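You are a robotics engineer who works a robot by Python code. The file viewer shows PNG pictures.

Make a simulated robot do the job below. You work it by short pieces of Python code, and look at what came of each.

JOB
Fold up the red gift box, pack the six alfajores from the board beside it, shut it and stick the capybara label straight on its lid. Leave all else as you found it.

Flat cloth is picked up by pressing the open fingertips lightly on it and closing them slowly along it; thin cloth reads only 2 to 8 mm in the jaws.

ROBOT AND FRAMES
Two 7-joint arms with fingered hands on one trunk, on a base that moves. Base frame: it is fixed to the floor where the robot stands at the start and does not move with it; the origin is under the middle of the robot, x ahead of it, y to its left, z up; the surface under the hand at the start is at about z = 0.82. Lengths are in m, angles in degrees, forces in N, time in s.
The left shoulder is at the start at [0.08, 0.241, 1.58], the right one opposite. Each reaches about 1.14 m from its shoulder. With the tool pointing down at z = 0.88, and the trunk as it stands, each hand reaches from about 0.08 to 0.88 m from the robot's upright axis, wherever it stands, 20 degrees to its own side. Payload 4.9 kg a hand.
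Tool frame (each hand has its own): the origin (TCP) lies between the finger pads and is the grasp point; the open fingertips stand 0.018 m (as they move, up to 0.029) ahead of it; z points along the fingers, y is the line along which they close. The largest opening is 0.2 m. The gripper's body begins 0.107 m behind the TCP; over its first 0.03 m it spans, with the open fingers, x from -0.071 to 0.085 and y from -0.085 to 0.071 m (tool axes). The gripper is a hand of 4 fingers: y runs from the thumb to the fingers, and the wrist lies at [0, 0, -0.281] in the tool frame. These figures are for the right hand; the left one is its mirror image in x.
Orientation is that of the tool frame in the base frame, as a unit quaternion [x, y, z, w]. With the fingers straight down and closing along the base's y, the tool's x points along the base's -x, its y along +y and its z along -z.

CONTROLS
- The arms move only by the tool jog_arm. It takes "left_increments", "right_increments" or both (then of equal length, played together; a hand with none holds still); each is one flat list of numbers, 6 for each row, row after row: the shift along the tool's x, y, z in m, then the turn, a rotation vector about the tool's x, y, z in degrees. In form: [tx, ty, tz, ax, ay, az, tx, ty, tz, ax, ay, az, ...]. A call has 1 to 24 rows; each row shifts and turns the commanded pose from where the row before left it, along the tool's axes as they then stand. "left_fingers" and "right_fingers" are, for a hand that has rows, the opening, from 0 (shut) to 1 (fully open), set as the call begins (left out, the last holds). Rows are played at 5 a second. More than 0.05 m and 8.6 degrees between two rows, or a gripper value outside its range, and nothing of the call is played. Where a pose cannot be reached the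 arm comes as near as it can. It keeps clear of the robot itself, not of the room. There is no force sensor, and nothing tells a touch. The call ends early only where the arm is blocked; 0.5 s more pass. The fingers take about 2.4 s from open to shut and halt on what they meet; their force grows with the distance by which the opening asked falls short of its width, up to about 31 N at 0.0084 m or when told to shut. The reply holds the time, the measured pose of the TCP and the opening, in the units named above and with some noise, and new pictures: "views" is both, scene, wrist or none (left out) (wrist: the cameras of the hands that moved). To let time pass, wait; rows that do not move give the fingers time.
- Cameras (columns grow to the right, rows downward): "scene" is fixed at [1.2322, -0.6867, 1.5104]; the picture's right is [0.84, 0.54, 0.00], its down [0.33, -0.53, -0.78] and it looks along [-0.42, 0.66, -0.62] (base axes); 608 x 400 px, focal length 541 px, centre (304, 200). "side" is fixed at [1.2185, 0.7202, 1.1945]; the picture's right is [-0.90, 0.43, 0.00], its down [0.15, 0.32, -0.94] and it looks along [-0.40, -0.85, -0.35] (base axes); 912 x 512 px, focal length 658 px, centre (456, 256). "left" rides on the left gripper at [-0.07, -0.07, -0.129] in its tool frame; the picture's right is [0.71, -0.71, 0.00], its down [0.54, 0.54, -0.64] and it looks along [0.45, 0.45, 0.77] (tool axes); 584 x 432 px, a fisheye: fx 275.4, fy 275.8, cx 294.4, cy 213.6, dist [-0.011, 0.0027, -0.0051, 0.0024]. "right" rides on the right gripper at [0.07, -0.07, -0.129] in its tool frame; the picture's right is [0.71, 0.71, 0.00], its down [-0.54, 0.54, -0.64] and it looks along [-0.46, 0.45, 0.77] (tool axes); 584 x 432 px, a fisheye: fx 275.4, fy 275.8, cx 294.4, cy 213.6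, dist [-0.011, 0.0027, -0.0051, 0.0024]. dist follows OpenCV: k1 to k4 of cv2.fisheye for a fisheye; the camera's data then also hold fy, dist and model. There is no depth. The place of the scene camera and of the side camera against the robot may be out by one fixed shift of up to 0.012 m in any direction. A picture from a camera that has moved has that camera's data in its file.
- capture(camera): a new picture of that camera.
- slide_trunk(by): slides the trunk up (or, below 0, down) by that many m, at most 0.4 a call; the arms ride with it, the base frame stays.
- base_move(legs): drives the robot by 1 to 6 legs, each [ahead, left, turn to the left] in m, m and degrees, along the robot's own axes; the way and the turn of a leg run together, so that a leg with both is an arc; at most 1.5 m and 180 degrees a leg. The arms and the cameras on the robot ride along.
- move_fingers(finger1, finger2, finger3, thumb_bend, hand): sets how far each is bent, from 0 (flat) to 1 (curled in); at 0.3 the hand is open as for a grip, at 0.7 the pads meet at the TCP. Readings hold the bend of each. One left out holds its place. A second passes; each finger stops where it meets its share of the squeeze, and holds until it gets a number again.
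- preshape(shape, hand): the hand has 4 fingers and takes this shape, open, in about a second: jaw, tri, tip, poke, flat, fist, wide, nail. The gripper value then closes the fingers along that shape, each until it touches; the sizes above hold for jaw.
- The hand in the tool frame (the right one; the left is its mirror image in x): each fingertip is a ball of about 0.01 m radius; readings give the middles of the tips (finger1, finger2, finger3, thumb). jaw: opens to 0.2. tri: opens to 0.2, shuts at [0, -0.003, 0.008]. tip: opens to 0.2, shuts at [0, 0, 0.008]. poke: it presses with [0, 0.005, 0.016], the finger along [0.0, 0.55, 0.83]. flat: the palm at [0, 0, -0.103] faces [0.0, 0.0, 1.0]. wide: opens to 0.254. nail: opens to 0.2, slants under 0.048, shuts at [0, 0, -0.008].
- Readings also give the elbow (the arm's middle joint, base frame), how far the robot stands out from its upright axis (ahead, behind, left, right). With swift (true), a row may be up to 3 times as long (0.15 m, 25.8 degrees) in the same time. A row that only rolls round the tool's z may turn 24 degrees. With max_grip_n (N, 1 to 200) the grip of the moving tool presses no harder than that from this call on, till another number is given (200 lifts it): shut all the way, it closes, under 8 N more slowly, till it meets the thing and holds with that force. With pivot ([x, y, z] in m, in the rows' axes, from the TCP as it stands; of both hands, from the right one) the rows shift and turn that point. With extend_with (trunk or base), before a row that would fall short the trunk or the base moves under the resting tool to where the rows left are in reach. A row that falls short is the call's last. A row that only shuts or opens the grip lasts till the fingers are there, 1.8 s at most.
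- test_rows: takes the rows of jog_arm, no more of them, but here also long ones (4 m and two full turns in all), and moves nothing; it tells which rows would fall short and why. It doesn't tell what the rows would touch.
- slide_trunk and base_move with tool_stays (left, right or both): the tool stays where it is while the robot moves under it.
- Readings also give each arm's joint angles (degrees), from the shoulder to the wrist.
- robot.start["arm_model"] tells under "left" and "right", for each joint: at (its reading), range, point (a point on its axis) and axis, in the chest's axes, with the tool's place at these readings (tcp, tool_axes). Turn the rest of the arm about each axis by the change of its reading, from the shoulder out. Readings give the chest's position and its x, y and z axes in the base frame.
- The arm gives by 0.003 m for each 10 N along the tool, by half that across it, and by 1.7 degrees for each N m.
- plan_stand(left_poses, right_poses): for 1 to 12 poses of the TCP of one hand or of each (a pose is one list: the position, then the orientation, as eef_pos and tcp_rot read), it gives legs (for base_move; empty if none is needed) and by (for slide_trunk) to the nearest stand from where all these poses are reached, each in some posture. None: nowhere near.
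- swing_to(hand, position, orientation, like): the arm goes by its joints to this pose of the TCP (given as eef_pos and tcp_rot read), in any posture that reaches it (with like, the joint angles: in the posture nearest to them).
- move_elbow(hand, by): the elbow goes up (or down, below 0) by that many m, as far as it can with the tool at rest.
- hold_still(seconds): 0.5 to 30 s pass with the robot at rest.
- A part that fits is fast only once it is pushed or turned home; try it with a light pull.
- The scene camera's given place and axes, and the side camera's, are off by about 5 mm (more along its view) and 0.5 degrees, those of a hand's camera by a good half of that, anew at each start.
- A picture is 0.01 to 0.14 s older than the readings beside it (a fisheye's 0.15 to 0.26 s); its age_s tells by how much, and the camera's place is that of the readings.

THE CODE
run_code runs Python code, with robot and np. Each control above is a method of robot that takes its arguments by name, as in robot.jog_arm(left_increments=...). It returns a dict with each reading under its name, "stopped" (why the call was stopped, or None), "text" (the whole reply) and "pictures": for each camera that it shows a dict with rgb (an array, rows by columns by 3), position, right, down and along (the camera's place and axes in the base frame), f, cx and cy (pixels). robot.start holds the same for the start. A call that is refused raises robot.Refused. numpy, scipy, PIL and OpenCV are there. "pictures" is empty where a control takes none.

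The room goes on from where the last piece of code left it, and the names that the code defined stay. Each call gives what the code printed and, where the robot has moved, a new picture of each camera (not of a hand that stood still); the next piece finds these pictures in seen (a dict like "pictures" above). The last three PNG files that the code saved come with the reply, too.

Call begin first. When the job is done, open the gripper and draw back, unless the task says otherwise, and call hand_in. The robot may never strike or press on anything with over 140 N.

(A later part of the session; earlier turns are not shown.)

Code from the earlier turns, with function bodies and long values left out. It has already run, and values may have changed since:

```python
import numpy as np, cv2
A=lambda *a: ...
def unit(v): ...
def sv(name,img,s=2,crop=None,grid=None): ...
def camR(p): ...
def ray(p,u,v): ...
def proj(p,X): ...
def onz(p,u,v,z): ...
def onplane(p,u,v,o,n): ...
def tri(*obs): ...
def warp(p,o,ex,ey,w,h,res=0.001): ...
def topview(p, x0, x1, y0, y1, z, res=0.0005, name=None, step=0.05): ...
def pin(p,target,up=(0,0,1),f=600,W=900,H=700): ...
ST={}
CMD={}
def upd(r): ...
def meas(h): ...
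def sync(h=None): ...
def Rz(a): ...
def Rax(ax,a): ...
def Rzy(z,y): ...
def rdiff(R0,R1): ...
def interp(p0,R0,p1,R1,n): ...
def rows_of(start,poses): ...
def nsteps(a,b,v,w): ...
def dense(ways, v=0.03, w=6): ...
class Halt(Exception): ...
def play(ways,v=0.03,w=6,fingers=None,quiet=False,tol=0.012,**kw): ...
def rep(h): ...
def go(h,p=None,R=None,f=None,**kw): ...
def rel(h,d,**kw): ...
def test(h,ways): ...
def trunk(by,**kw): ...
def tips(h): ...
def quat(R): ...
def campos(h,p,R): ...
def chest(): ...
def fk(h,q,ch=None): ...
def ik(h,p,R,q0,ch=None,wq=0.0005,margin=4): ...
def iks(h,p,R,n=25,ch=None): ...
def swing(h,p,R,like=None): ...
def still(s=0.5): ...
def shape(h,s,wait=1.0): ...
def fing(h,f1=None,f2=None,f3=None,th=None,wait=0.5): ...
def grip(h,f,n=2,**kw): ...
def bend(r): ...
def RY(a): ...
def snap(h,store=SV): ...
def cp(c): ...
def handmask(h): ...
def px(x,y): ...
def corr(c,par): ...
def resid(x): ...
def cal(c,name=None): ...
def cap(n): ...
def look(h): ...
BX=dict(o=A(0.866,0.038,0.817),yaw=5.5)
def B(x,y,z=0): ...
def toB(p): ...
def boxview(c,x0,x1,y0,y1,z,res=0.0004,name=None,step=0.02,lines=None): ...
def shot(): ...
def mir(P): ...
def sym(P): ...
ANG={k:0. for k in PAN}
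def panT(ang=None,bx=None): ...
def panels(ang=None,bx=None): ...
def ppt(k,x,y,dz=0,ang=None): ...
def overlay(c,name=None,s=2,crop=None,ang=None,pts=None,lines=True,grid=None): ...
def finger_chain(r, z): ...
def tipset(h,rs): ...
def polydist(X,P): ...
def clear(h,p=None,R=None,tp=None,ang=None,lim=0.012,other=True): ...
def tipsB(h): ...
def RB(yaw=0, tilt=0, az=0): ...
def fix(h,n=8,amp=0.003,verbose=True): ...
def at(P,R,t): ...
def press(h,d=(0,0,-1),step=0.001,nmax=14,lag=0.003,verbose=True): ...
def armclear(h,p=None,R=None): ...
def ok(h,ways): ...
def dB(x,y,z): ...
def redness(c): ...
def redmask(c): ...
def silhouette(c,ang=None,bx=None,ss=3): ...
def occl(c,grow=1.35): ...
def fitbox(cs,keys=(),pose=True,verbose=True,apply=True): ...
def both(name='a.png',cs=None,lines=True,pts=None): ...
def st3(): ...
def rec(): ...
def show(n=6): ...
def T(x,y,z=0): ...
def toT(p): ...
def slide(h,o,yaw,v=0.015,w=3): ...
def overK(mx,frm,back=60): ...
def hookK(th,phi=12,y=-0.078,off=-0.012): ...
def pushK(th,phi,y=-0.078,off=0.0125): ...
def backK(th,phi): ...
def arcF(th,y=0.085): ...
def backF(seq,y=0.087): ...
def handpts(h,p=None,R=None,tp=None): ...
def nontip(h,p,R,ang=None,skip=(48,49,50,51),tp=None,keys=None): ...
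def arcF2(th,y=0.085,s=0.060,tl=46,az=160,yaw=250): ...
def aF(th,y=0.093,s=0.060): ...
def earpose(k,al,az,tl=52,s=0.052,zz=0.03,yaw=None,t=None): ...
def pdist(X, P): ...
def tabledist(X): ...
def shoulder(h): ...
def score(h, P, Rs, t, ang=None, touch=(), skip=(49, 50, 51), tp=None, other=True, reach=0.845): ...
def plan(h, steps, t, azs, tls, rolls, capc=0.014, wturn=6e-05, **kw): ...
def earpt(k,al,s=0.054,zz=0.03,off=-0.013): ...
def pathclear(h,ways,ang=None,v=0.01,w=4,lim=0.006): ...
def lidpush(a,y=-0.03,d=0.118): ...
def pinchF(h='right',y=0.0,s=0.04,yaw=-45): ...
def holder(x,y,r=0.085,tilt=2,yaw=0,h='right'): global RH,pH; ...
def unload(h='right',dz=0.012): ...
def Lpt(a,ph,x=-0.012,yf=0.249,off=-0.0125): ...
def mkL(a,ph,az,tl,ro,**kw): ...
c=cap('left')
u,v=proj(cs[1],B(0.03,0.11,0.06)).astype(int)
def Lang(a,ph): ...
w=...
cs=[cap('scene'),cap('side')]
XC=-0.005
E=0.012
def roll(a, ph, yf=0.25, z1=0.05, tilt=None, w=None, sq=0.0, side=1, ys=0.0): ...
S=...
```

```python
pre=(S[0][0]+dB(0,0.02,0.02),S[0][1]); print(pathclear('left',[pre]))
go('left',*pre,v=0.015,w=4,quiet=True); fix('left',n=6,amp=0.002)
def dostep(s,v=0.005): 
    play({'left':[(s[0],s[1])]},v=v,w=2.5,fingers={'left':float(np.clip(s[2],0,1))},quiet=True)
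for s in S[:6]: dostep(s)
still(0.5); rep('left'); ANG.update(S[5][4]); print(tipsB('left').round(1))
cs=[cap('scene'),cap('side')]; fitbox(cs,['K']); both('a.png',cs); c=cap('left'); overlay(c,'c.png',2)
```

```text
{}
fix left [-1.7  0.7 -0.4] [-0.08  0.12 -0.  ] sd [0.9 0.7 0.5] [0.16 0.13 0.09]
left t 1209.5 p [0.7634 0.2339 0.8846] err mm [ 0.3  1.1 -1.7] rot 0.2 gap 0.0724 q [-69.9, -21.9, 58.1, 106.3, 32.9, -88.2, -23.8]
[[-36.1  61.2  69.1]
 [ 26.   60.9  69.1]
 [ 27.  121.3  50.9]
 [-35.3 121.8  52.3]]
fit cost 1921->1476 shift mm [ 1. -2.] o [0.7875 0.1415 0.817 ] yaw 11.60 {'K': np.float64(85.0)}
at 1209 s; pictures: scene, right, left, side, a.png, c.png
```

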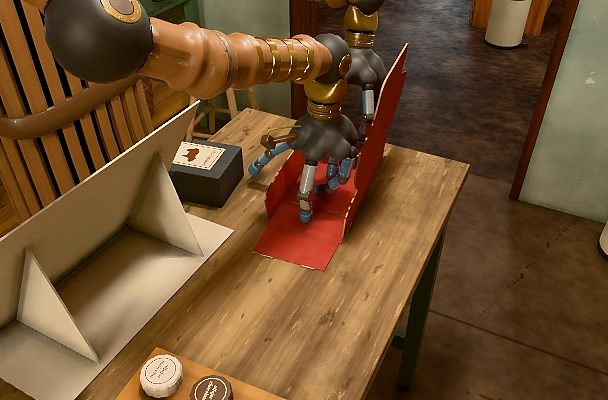

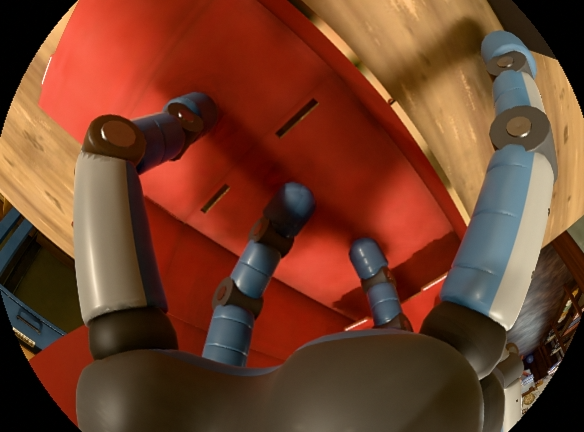

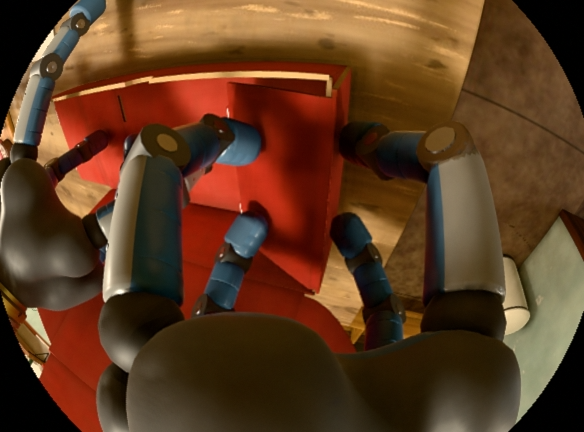

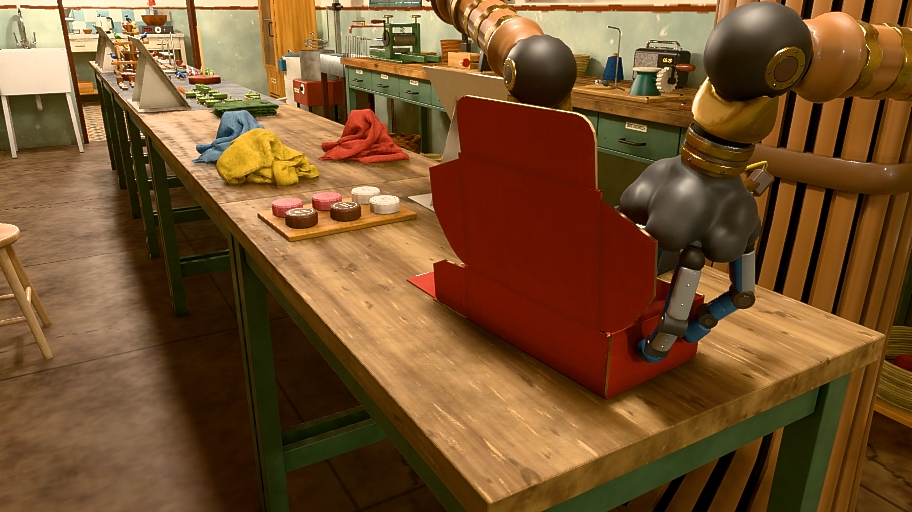

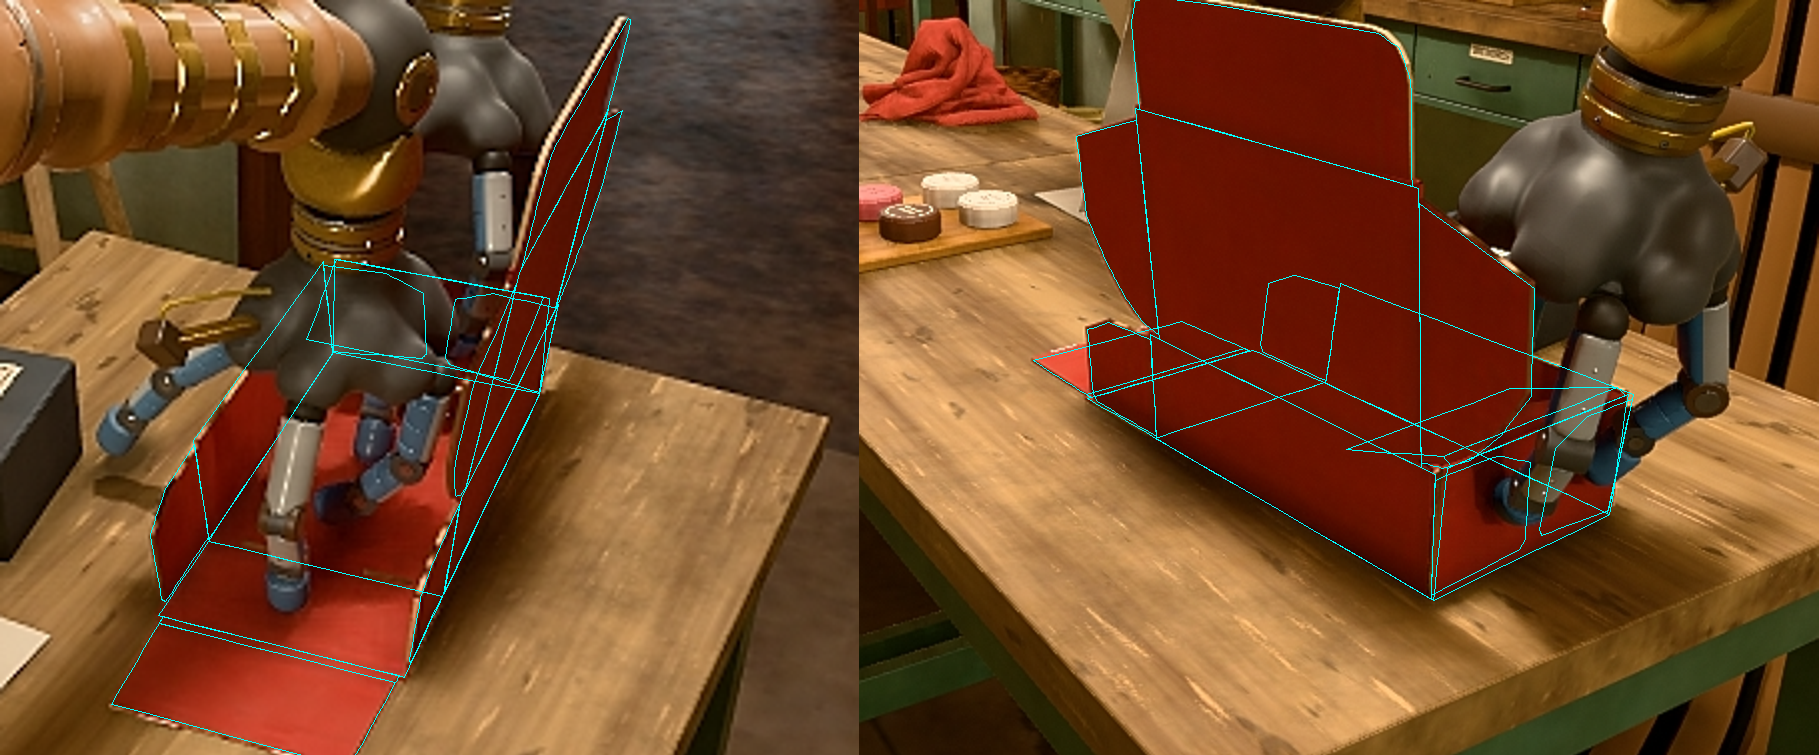

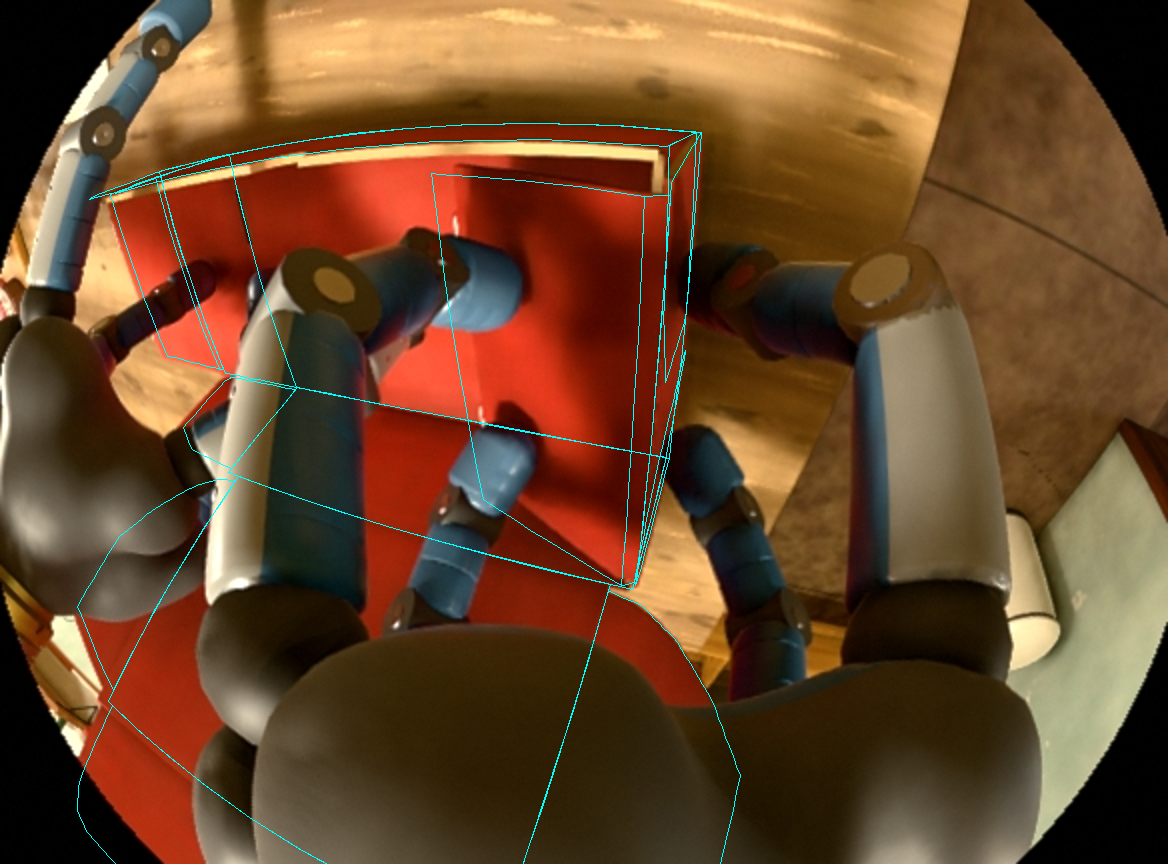

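```python
def pinchpose(w,z,tilt=0,yo=0.1258):
    R=RB(225,tilt,90); M=A(XC,yo-w*np.cos(np.radians(tilt)),z+w*np.sin(np.radians(tilt)))
    return at(B(*M),R,A(0,0,0.008)),R
def wnow(h='left'):
    t=A(ST[h+'_fingertips']); return np.mean(np.hypot(t[:,0],t[:,1]))/2**.5
play({'left':[pinchpose(wnow(),0.049,8),pinchpose(wnow(),0.046,0)]},v=0.004,w=2,quiet=True); still(0.5)
print(wnow(),tipsB('left').round(1).tolist())
for f in [0.33,0.26]:
    wt=(0.01+0.1*f-0.006)/2**.5
    play({'left':[pinchpose(min(wt,wnow()),0.043)]},v=0.003,fingers={'left':f},quiet=True); still(0.7)
    print(f,round(wnow(),4),ST['left_finger_gap'],tipsB('left').round(1).tolist())
ANG.update(Lang(90,155)); cs=[cap('scene'),cap('side')]; fitbox(cs,['K']); c=cap('left'); overlay(c,'c.png',2); c=cap('right'); overlay(c,'b.png',5,(300,200,500,350),lines=False)
```

```text
0.037707973393590895 [[-42.4, 57.8, 45.6], [33.8, 57.2, 44.2], [32.7, 133.1, 45.2], [-42.7, 132.0, 44.5]]
0.33 0.0295 0.0689 [[-35.6, 68.1, 41.9], [24.4, 67.9, 43.2], [22.1, 127.6, 42.8], [-34.3, 127.6, 42.0]]
0.26 0.0293 0.0688 [[-32.8, 73.1, 43.5], [25.6, 72.9, 45.2], [24.8, 132.7, 44.4], [-31.5, 132.6, 43.6]]
fit cost 1587->1524 shift mm [0.5 0. ] o [0.788  0.1415 0.817 ] yaw 11.60 {'K': np.float64(85.5)}
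at 1220 s; pictures: scene, left, side, c.png, b.png
```

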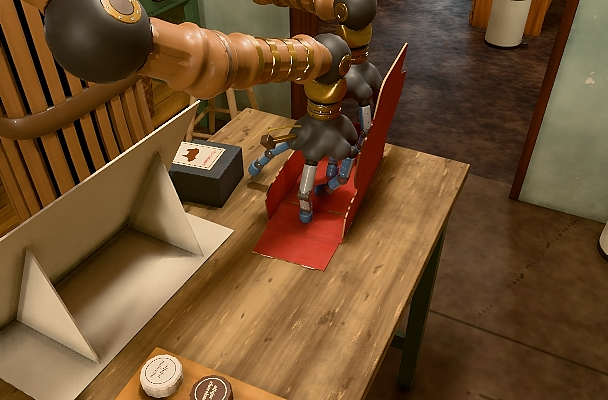

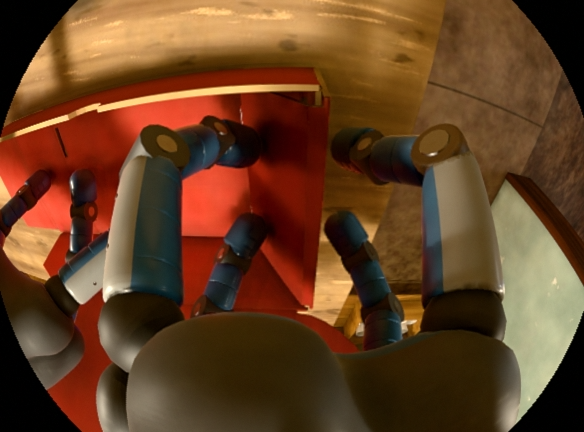

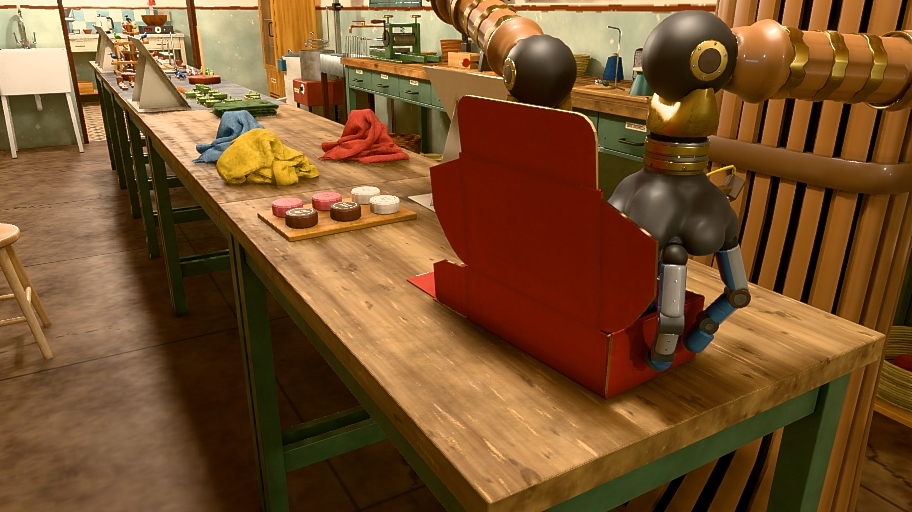

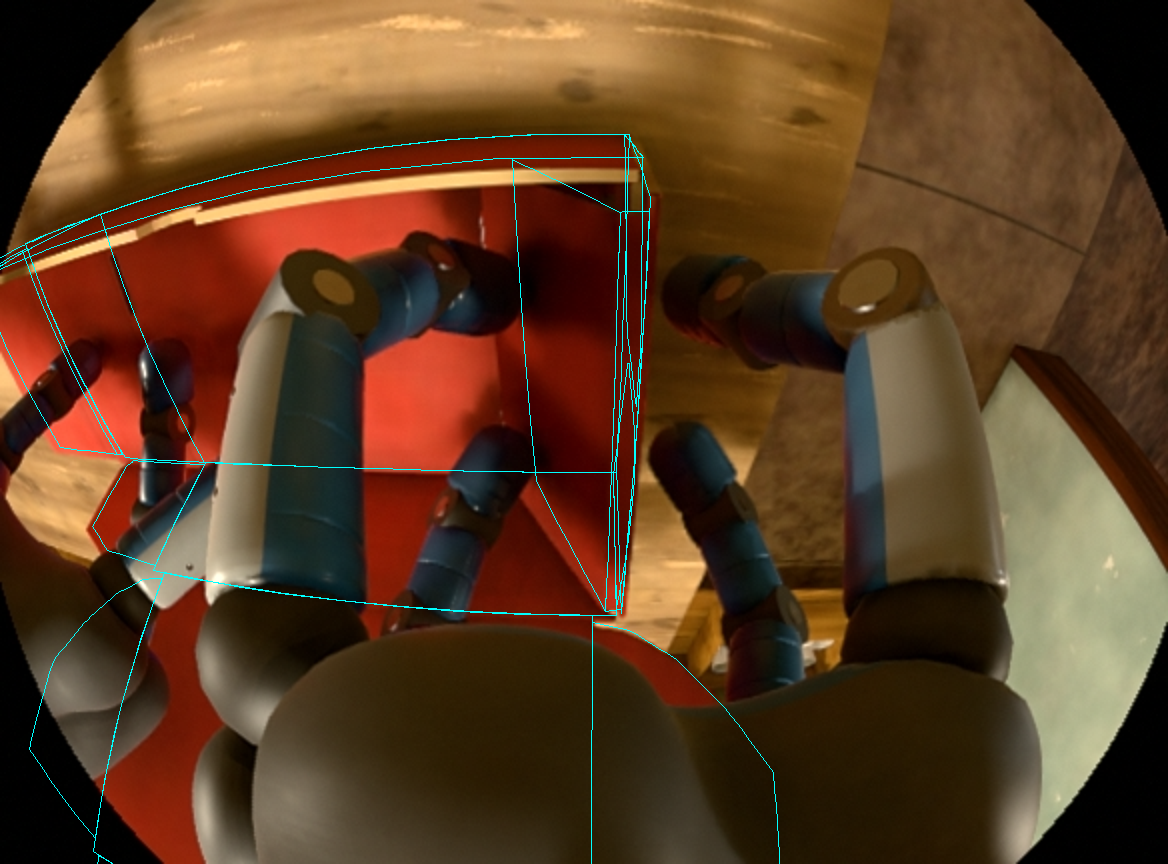

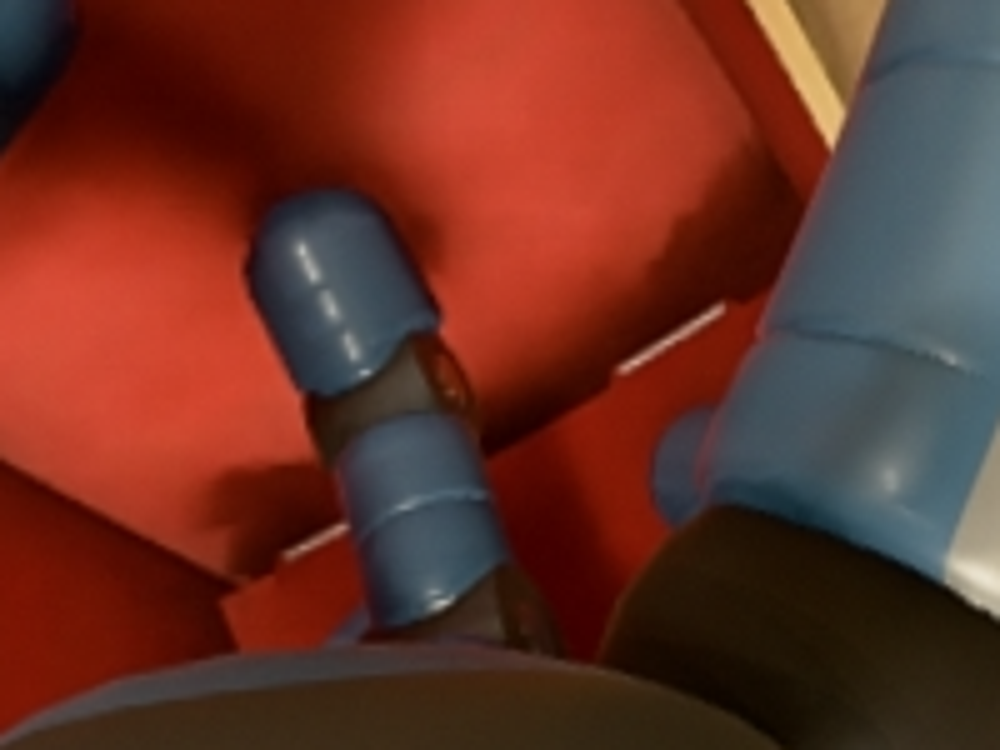

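```python
print(ST['left_bend'],ST['left_fingertips'])
def closeto(r,z=0.042,h='left'):
    b=bend(r); w0=wnow(h); w1=r/2**.5
    play({h:[pinchpose((w0+w1)/2,z)]},v=0.004,quiet=True)
    fing(h,b,b,b,b,wait=0.3)
    t=A(ST[h+'_fingertips']); wo=(np.hypot(*t[2,:2])+np.hypot(*t[3,:2]))/2/2**.5
    play({h:[pinchpose(wo,z)]},v=0.004,quiet=True); still(0.5)
    print(r,round(wnow(h),4),ST[h+'_bend'],tipsB(h).round(1).tolist())
closeto(0.035); closeto(0.029)
c=cap('left'); overlay(c,'c.png',2,lines=False); c=cap('right'); overlay(c,'b.png',5,(300,200,500,350),lines=False)
```

```text
[0.57, 0.57, 0.58, 0.57] [[-0.0427, 0.0012, 0.0075], [-0.0016, 0.0427, 0.0057], [0.0402, 0.0, 0.0063], [0.0004, -0.0399, 0.0071]]
Traceback (most recent call last):
  File "code121", line 9, in <module>
    closeto(0.035); closeto(0.029)
    ~~~~~~~^^^^^^^
  File "code121", line 5, in closeto
    fing(h,b,b,b,b,wait=0.3)
    ~~~~^^^^^^^^^^^^^^^^^^^^
Refused: 0.3 is not a number from 0.5 to 30
at 1224 s; pictures: scene, left, side
```

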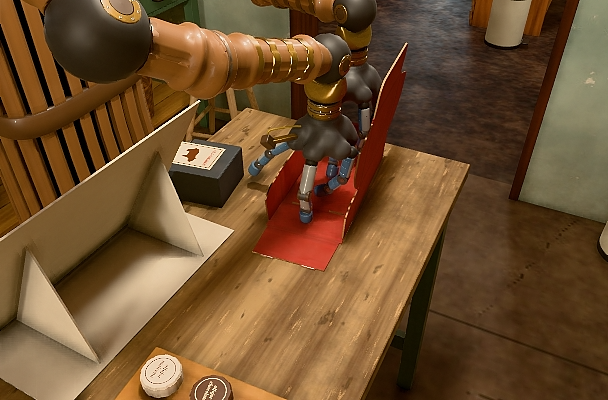

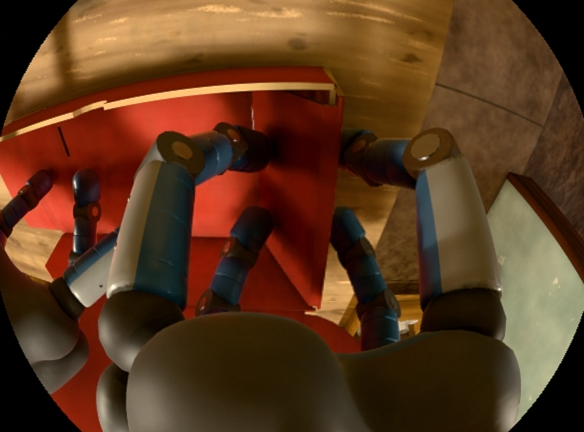

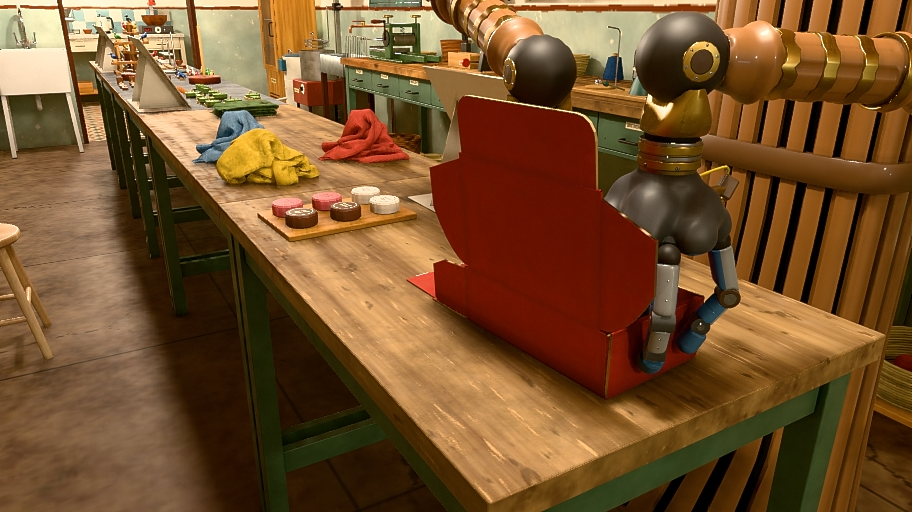

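```python
still(0.5); print(ST['left_bend'],tipsB('left').round(1).tolist())
def closeto(r,z=0.042,h='left'):
    b=bend(r); w0=wnow(h); w1=r/2**.5
    play({h:[pinchpose((w0+w1)/2,z)]},v=0.004,quiet=True)
    fing(h,b,b,b,b,wait=0.5)
    t=A(ST[h+'_fingertips']); wo=(np.hypot(*t[2,:2])+np.hypot(*t[3,:2]))/2/2**.5
    play({h:[pinchpose(wo,z)]},v=0.004,quiet=True); still(0.5)
    print(r,round(wnow(h),4),ST[h+'_bend'],tipsB(h).round(1).tolist())
closeto(0.028); closeto(0.023)
c=cap('left'); overlay(c,'c.png',2,lines=False); c=cap('right'); overlay(c,'b.png',5,(300,200,500,350),lines=False)
```

```text
[0.6, 0.6, 0.61, 0.6] [[-29.0, 74.0, 40.6], [20.6, 72.9, 39.4], [16.9, 122.5, 40.9], [-29.1, 121.6, 41.0]]
0.028 0.021 [0.62, 0.62, 0.62, 0.62] [[-23.7, 82.4, 41.2], [18.1, 83.9, 41.6], [17.1, 125.6, 41.9], [-24.9, 124.7, 42.1]]
0.023 0.0186 [0.63, 0.63, 0.64, 0.64] [[-23.3, 84.9, 40.6], [14.4, 84.6, 41.5], [12.3, 123.7, 41.0], [-21.3, 123.4, 40.9]]
at 1234 s; pictures: scene, left, side, c.png, b.png
```

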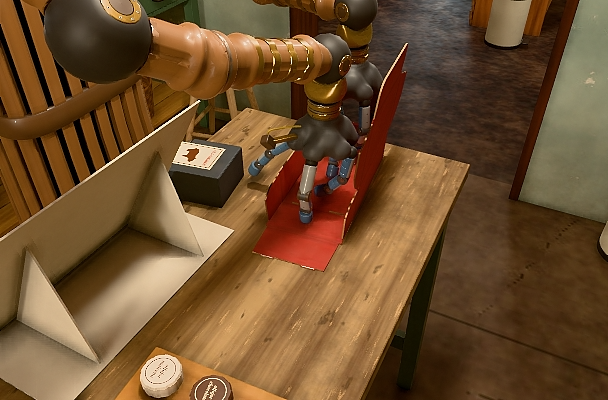

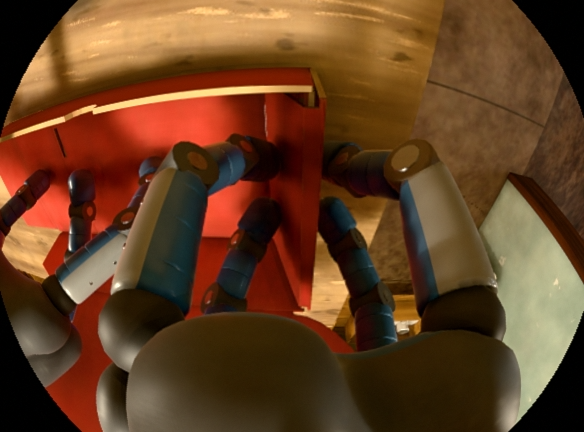

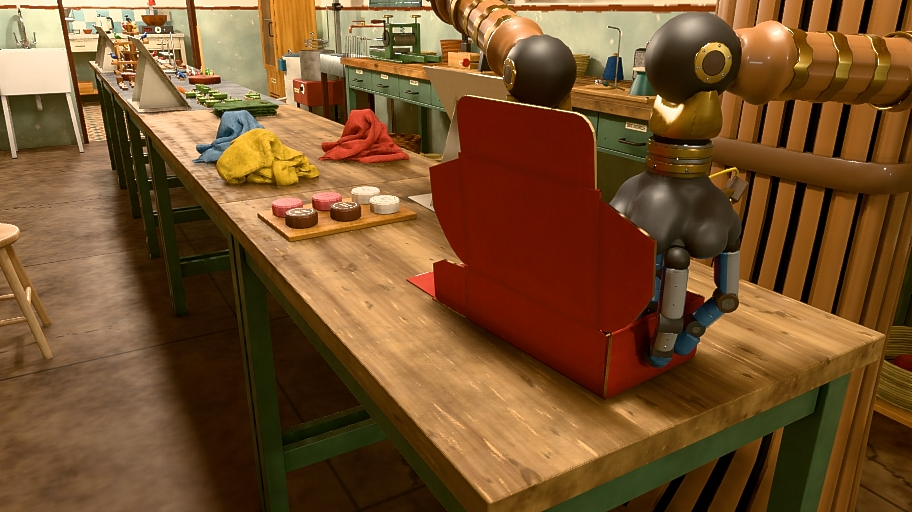

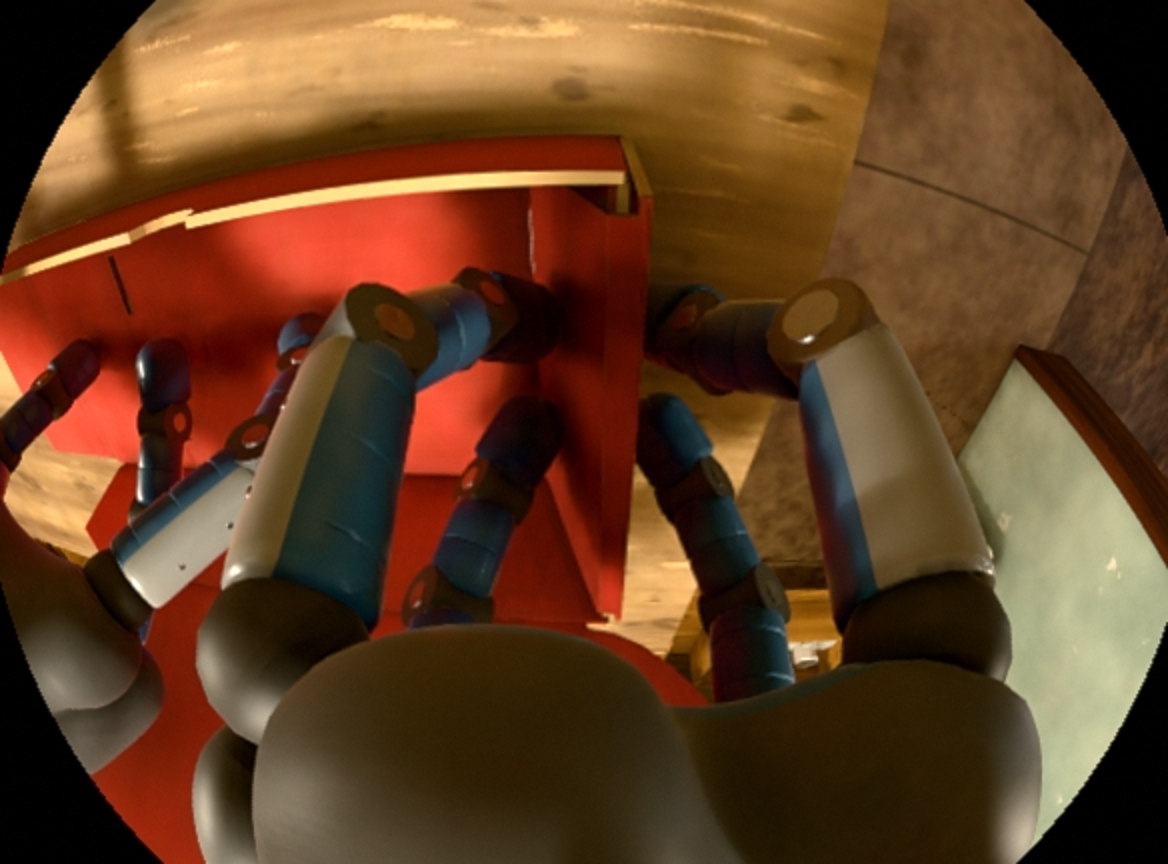

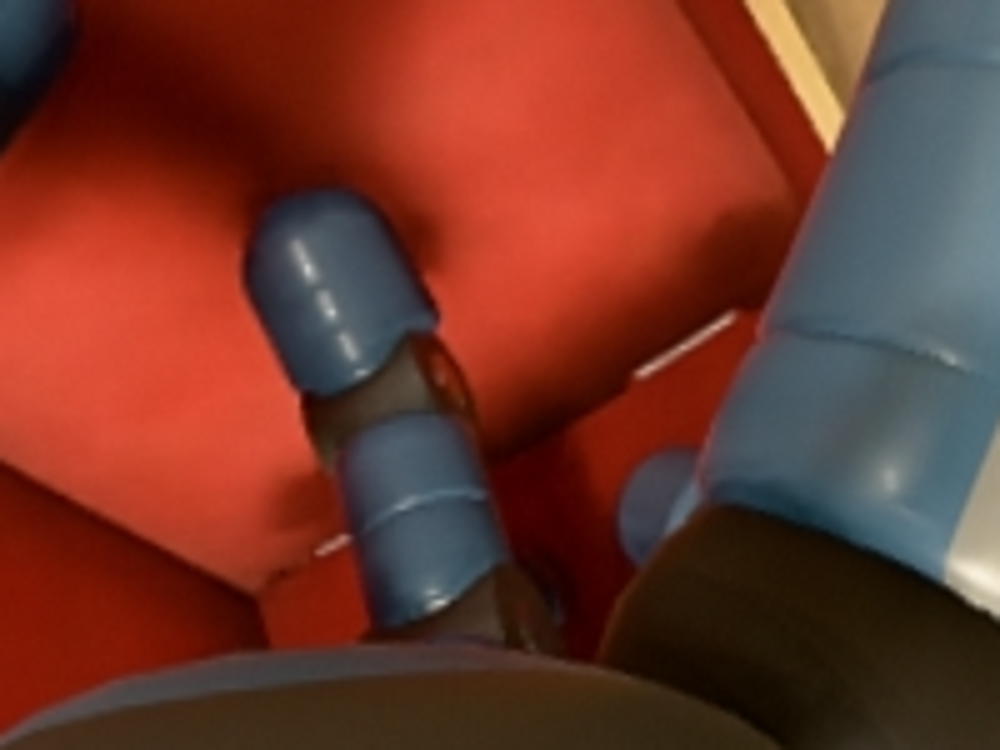

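```python
closeto(0.017,z=0.040); c1=cap('right'); closeto(0.010,z=0.040)
c=cap('left'); overlay(c,'c.png',2,lines=False); c=cap('right'); overlay(c,'b.png',5,(300,200,500,350),lines=False)
```

```text
0.017 0.0174 [0.62, 0.62, 0.63, 0.67] [[-22.1, 87.6, 40.0], [12.2, 87.1, 41.0], [11.2, 123.4, 39.8], [-22.0, 123.2, 40.8]]
0.01 0.0153 [0.6, 0.59, 0.67, 0.69] [[-19.7, 88.0, 36.5], [9.9, 86.7, 38.0], [0.1, 124.5, 39.9], [-15.6, 123.4, 42.1]]
at 1240 s; pictures: scene, left, side, c.png, b.png
```

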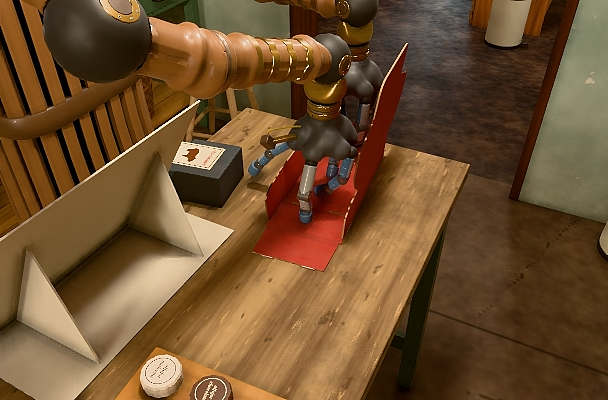

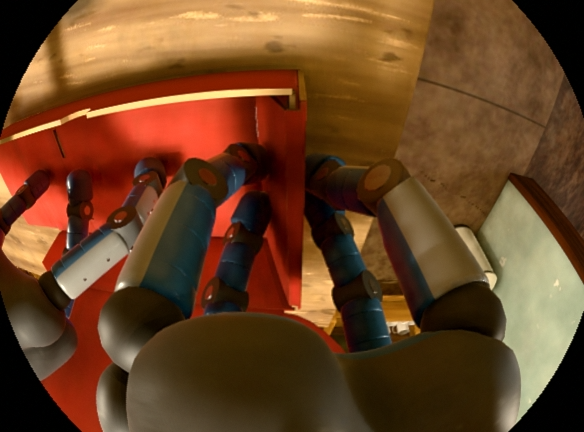

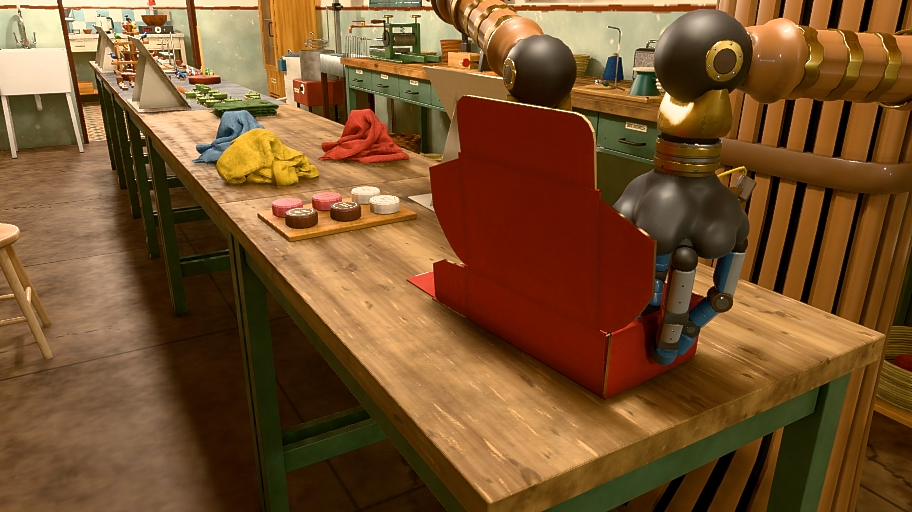

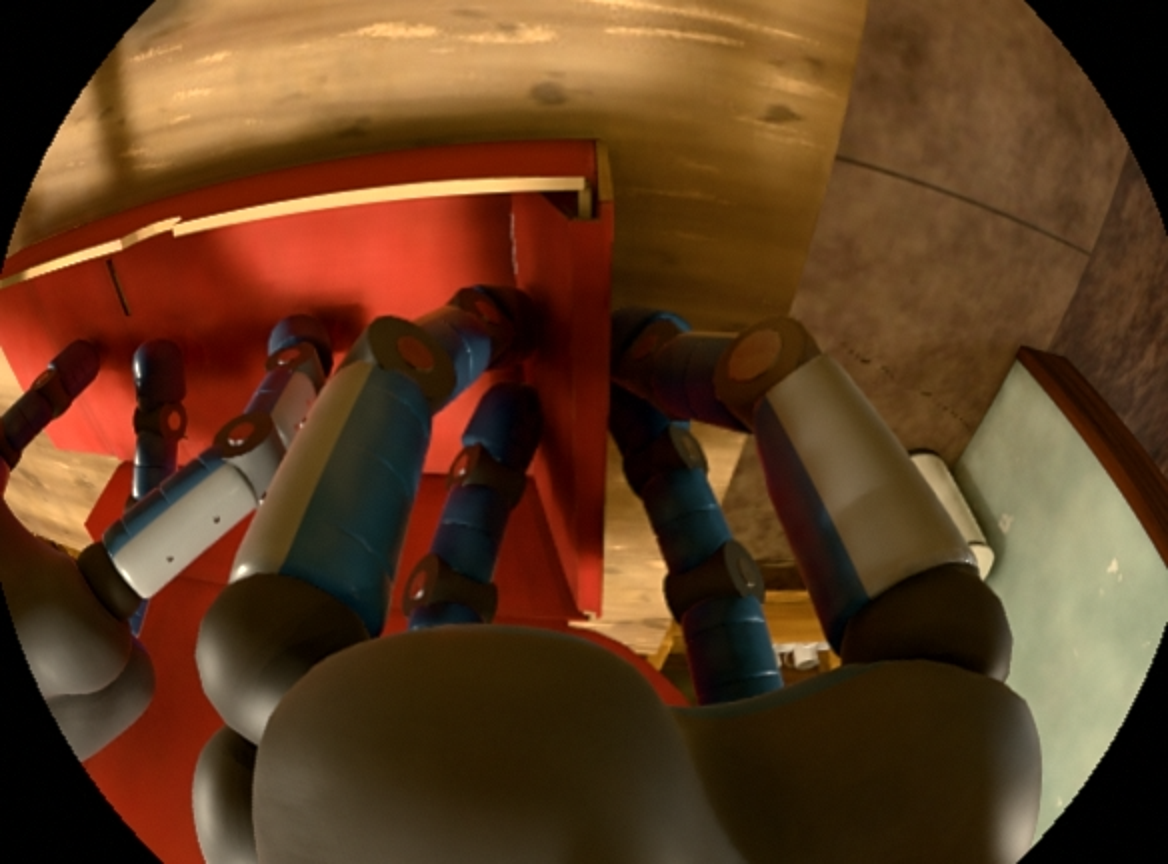

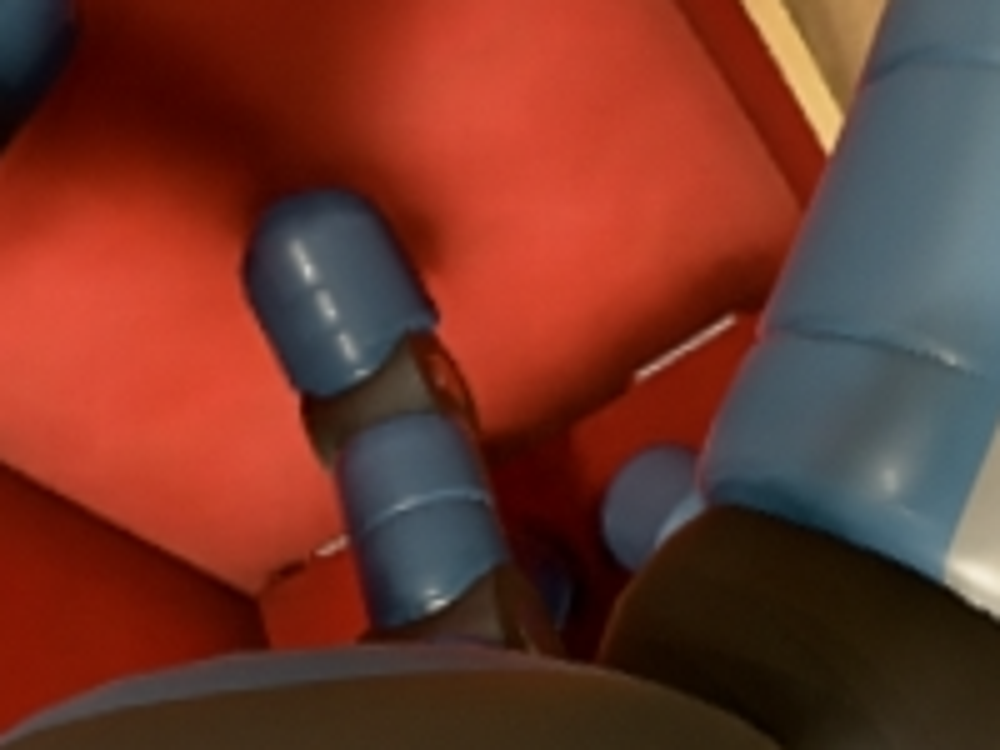

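```python
cl=cap('left'); cr=cap('right'); cs=[cap('scene'),cap('side')]; fitbox(cs,['K'])
zf=BX['o'][2]+0.003
for u,v in [(300+735/5,200+316/5),(300+637/5,200+378/5),(300+320/5,200+553/5)]: print('R',toB(onz(cr,u-.4,v-.4,zf)).round(4))
for u,v in [(512/2,207/2),(515/2,272/2)]: print('L',toB(onz(cl,u,v,zf)).round(4))
print(tri((cr,300+735/5-.4,200+316/5-.4),(cl,512/2,207/2)), toB(tri((cr,300+735/5-.4,200+316/5-.4),(cl,512/2,207/2))[0]))
def gam(c,g=0.6): c=dict(c); c['rgb']=np.clip((c['rgb']/255.)**g*255,0,255).astype(np.uint8); return c
ANG.update(L=90,Lr=80,Li=85)
overlay(gam(cl),'c.png',8,(230,60,330,160),lines=False); overlay(gam(cl),'a.png',8,(230,60,330,160))
overlay(gam(cr),'b.png',6,(330,230,480,340))
```

```text
fit cost 1597->1456 shift mm [ 1. -1.] o [0.789  0.1405 0.817 ] yaw 11.30 {'K': np.float64(85.5)}
R [-0.0509  0.0911  0.003 ]
R [-0.027   0.0915  0.003 ]
R [0.0537 0.0917 0.003 ]
L [-0.0519  0.0872  0.003 ]
L [-0.0274  0.0867  0.003 ]
(array([0.721 , 0.2162, 0.822 ]), [0.0006, 0.0006]) [-0.0518  0.0875  0.005 ]
at 1240 s; pictures: c.png, a.png, b.png
```

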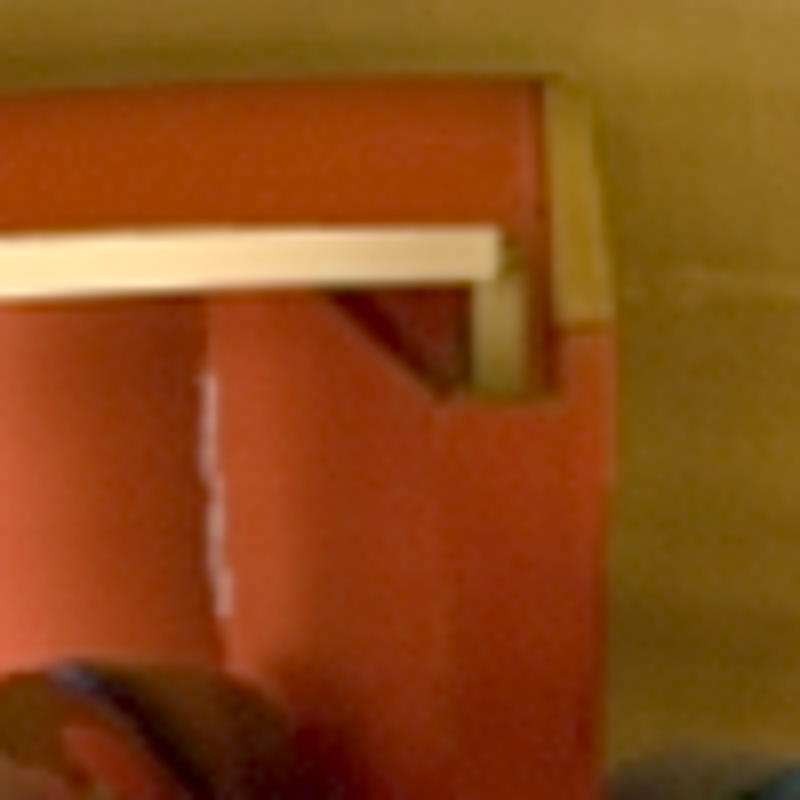

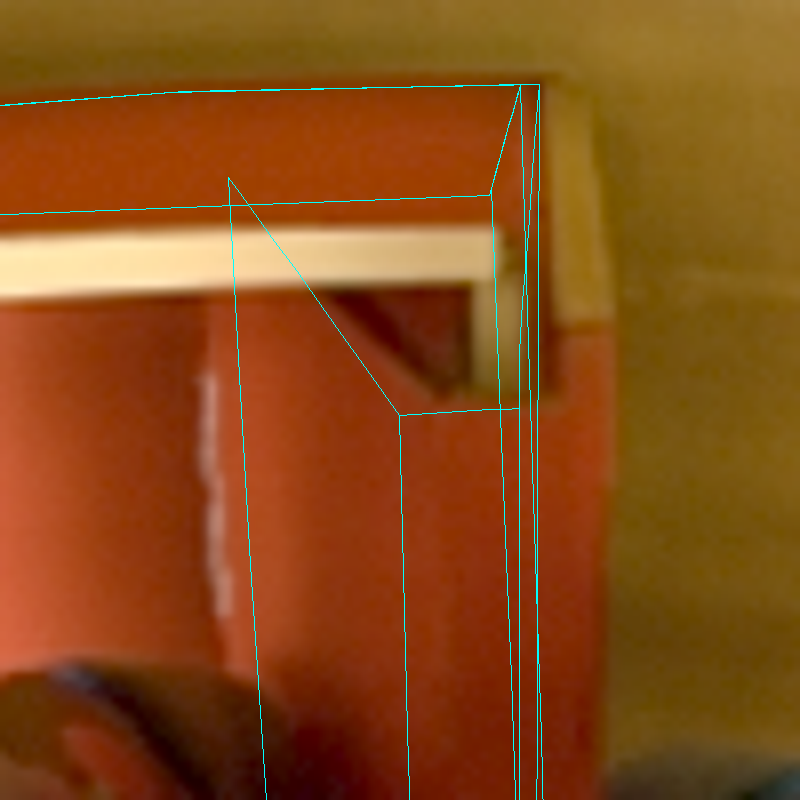

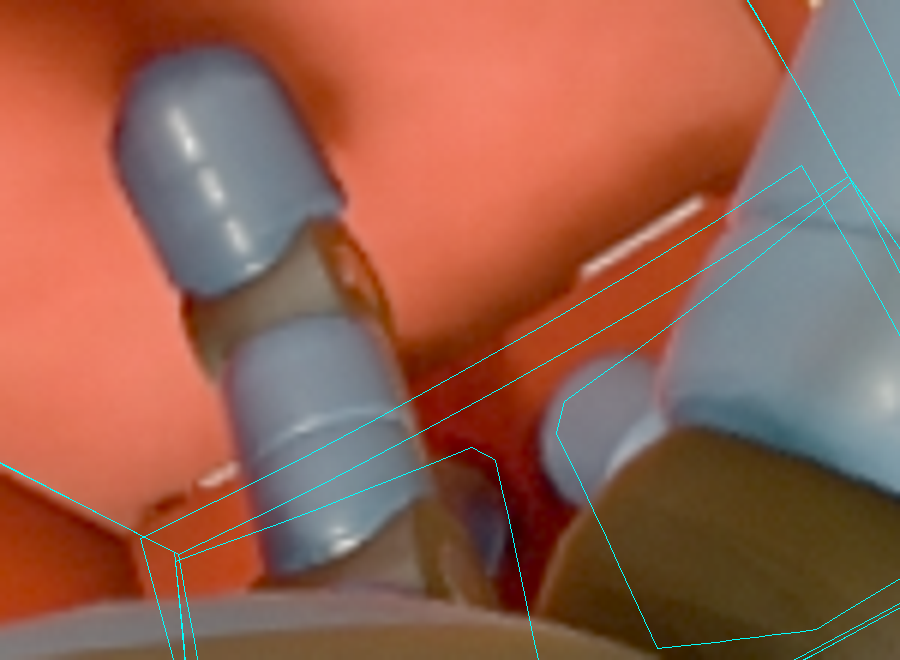

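```python
def openpinch(r,z,h='left',yo=0.1265):
    b=bend(r); w=r/2**.5; w0=wnow(h)
    fing(h,b,b,b,b,wait=0.5); play({h:[pinchpose(w,z,yo=yo)]},v=0.004,quiet=True)
fing('left',bend(0.028),bend(0.028),bend(0.022),bend(0.022),wait=0.5)
play({'left':[pinchpose(0.019,0.040,yo=0.1265)]},v=0.004,quiet=True)
openpinch(0.036,0.040)
play({'left':[pinchpose(0.036/2**.5,0.0215,yo=0.1265)]},v=0.004,quiet=True); still(0.5)
print(ST['left_bend'],tipsB('left').round(1).tolist())
closeto(0.029,z=0.0215); closeto(0.023,z=0.022)
c=cap('left'); overlay(gam(c),'c.png',2,lines=False); c=cap('right'); overlay(gam(c),'b.png',5,(300,200,500,350),lines=False)
```

```text
[0.59, 0.59, 0.59, 0.58] [[-33.9, 72.8, 19.8], [19.2, 74.0, 19.3], [16.1, 124.4, 15.2], [-34.5, 128.9, 18.3]]
0.029 0.0203 [0.62, 0.61, 0.65, 0.62] [[-24.4, 77.6, 17.6], [16.4, 78.5, 17.1], [9.0, 121.3, 18.1], [-25.6, 121.2, 18.3]]
0.023 0.0185 [0.62, 0.63, 0.63, 0.65] [[-25.0, 87.6, 20.1], [12.3, 87.1, 21.1], [11.1, 128.2, 19.8], [-21.2, 124.3, 20.3]]
at 1255 s; pictures: scene, left, side, c.png, b.png
```

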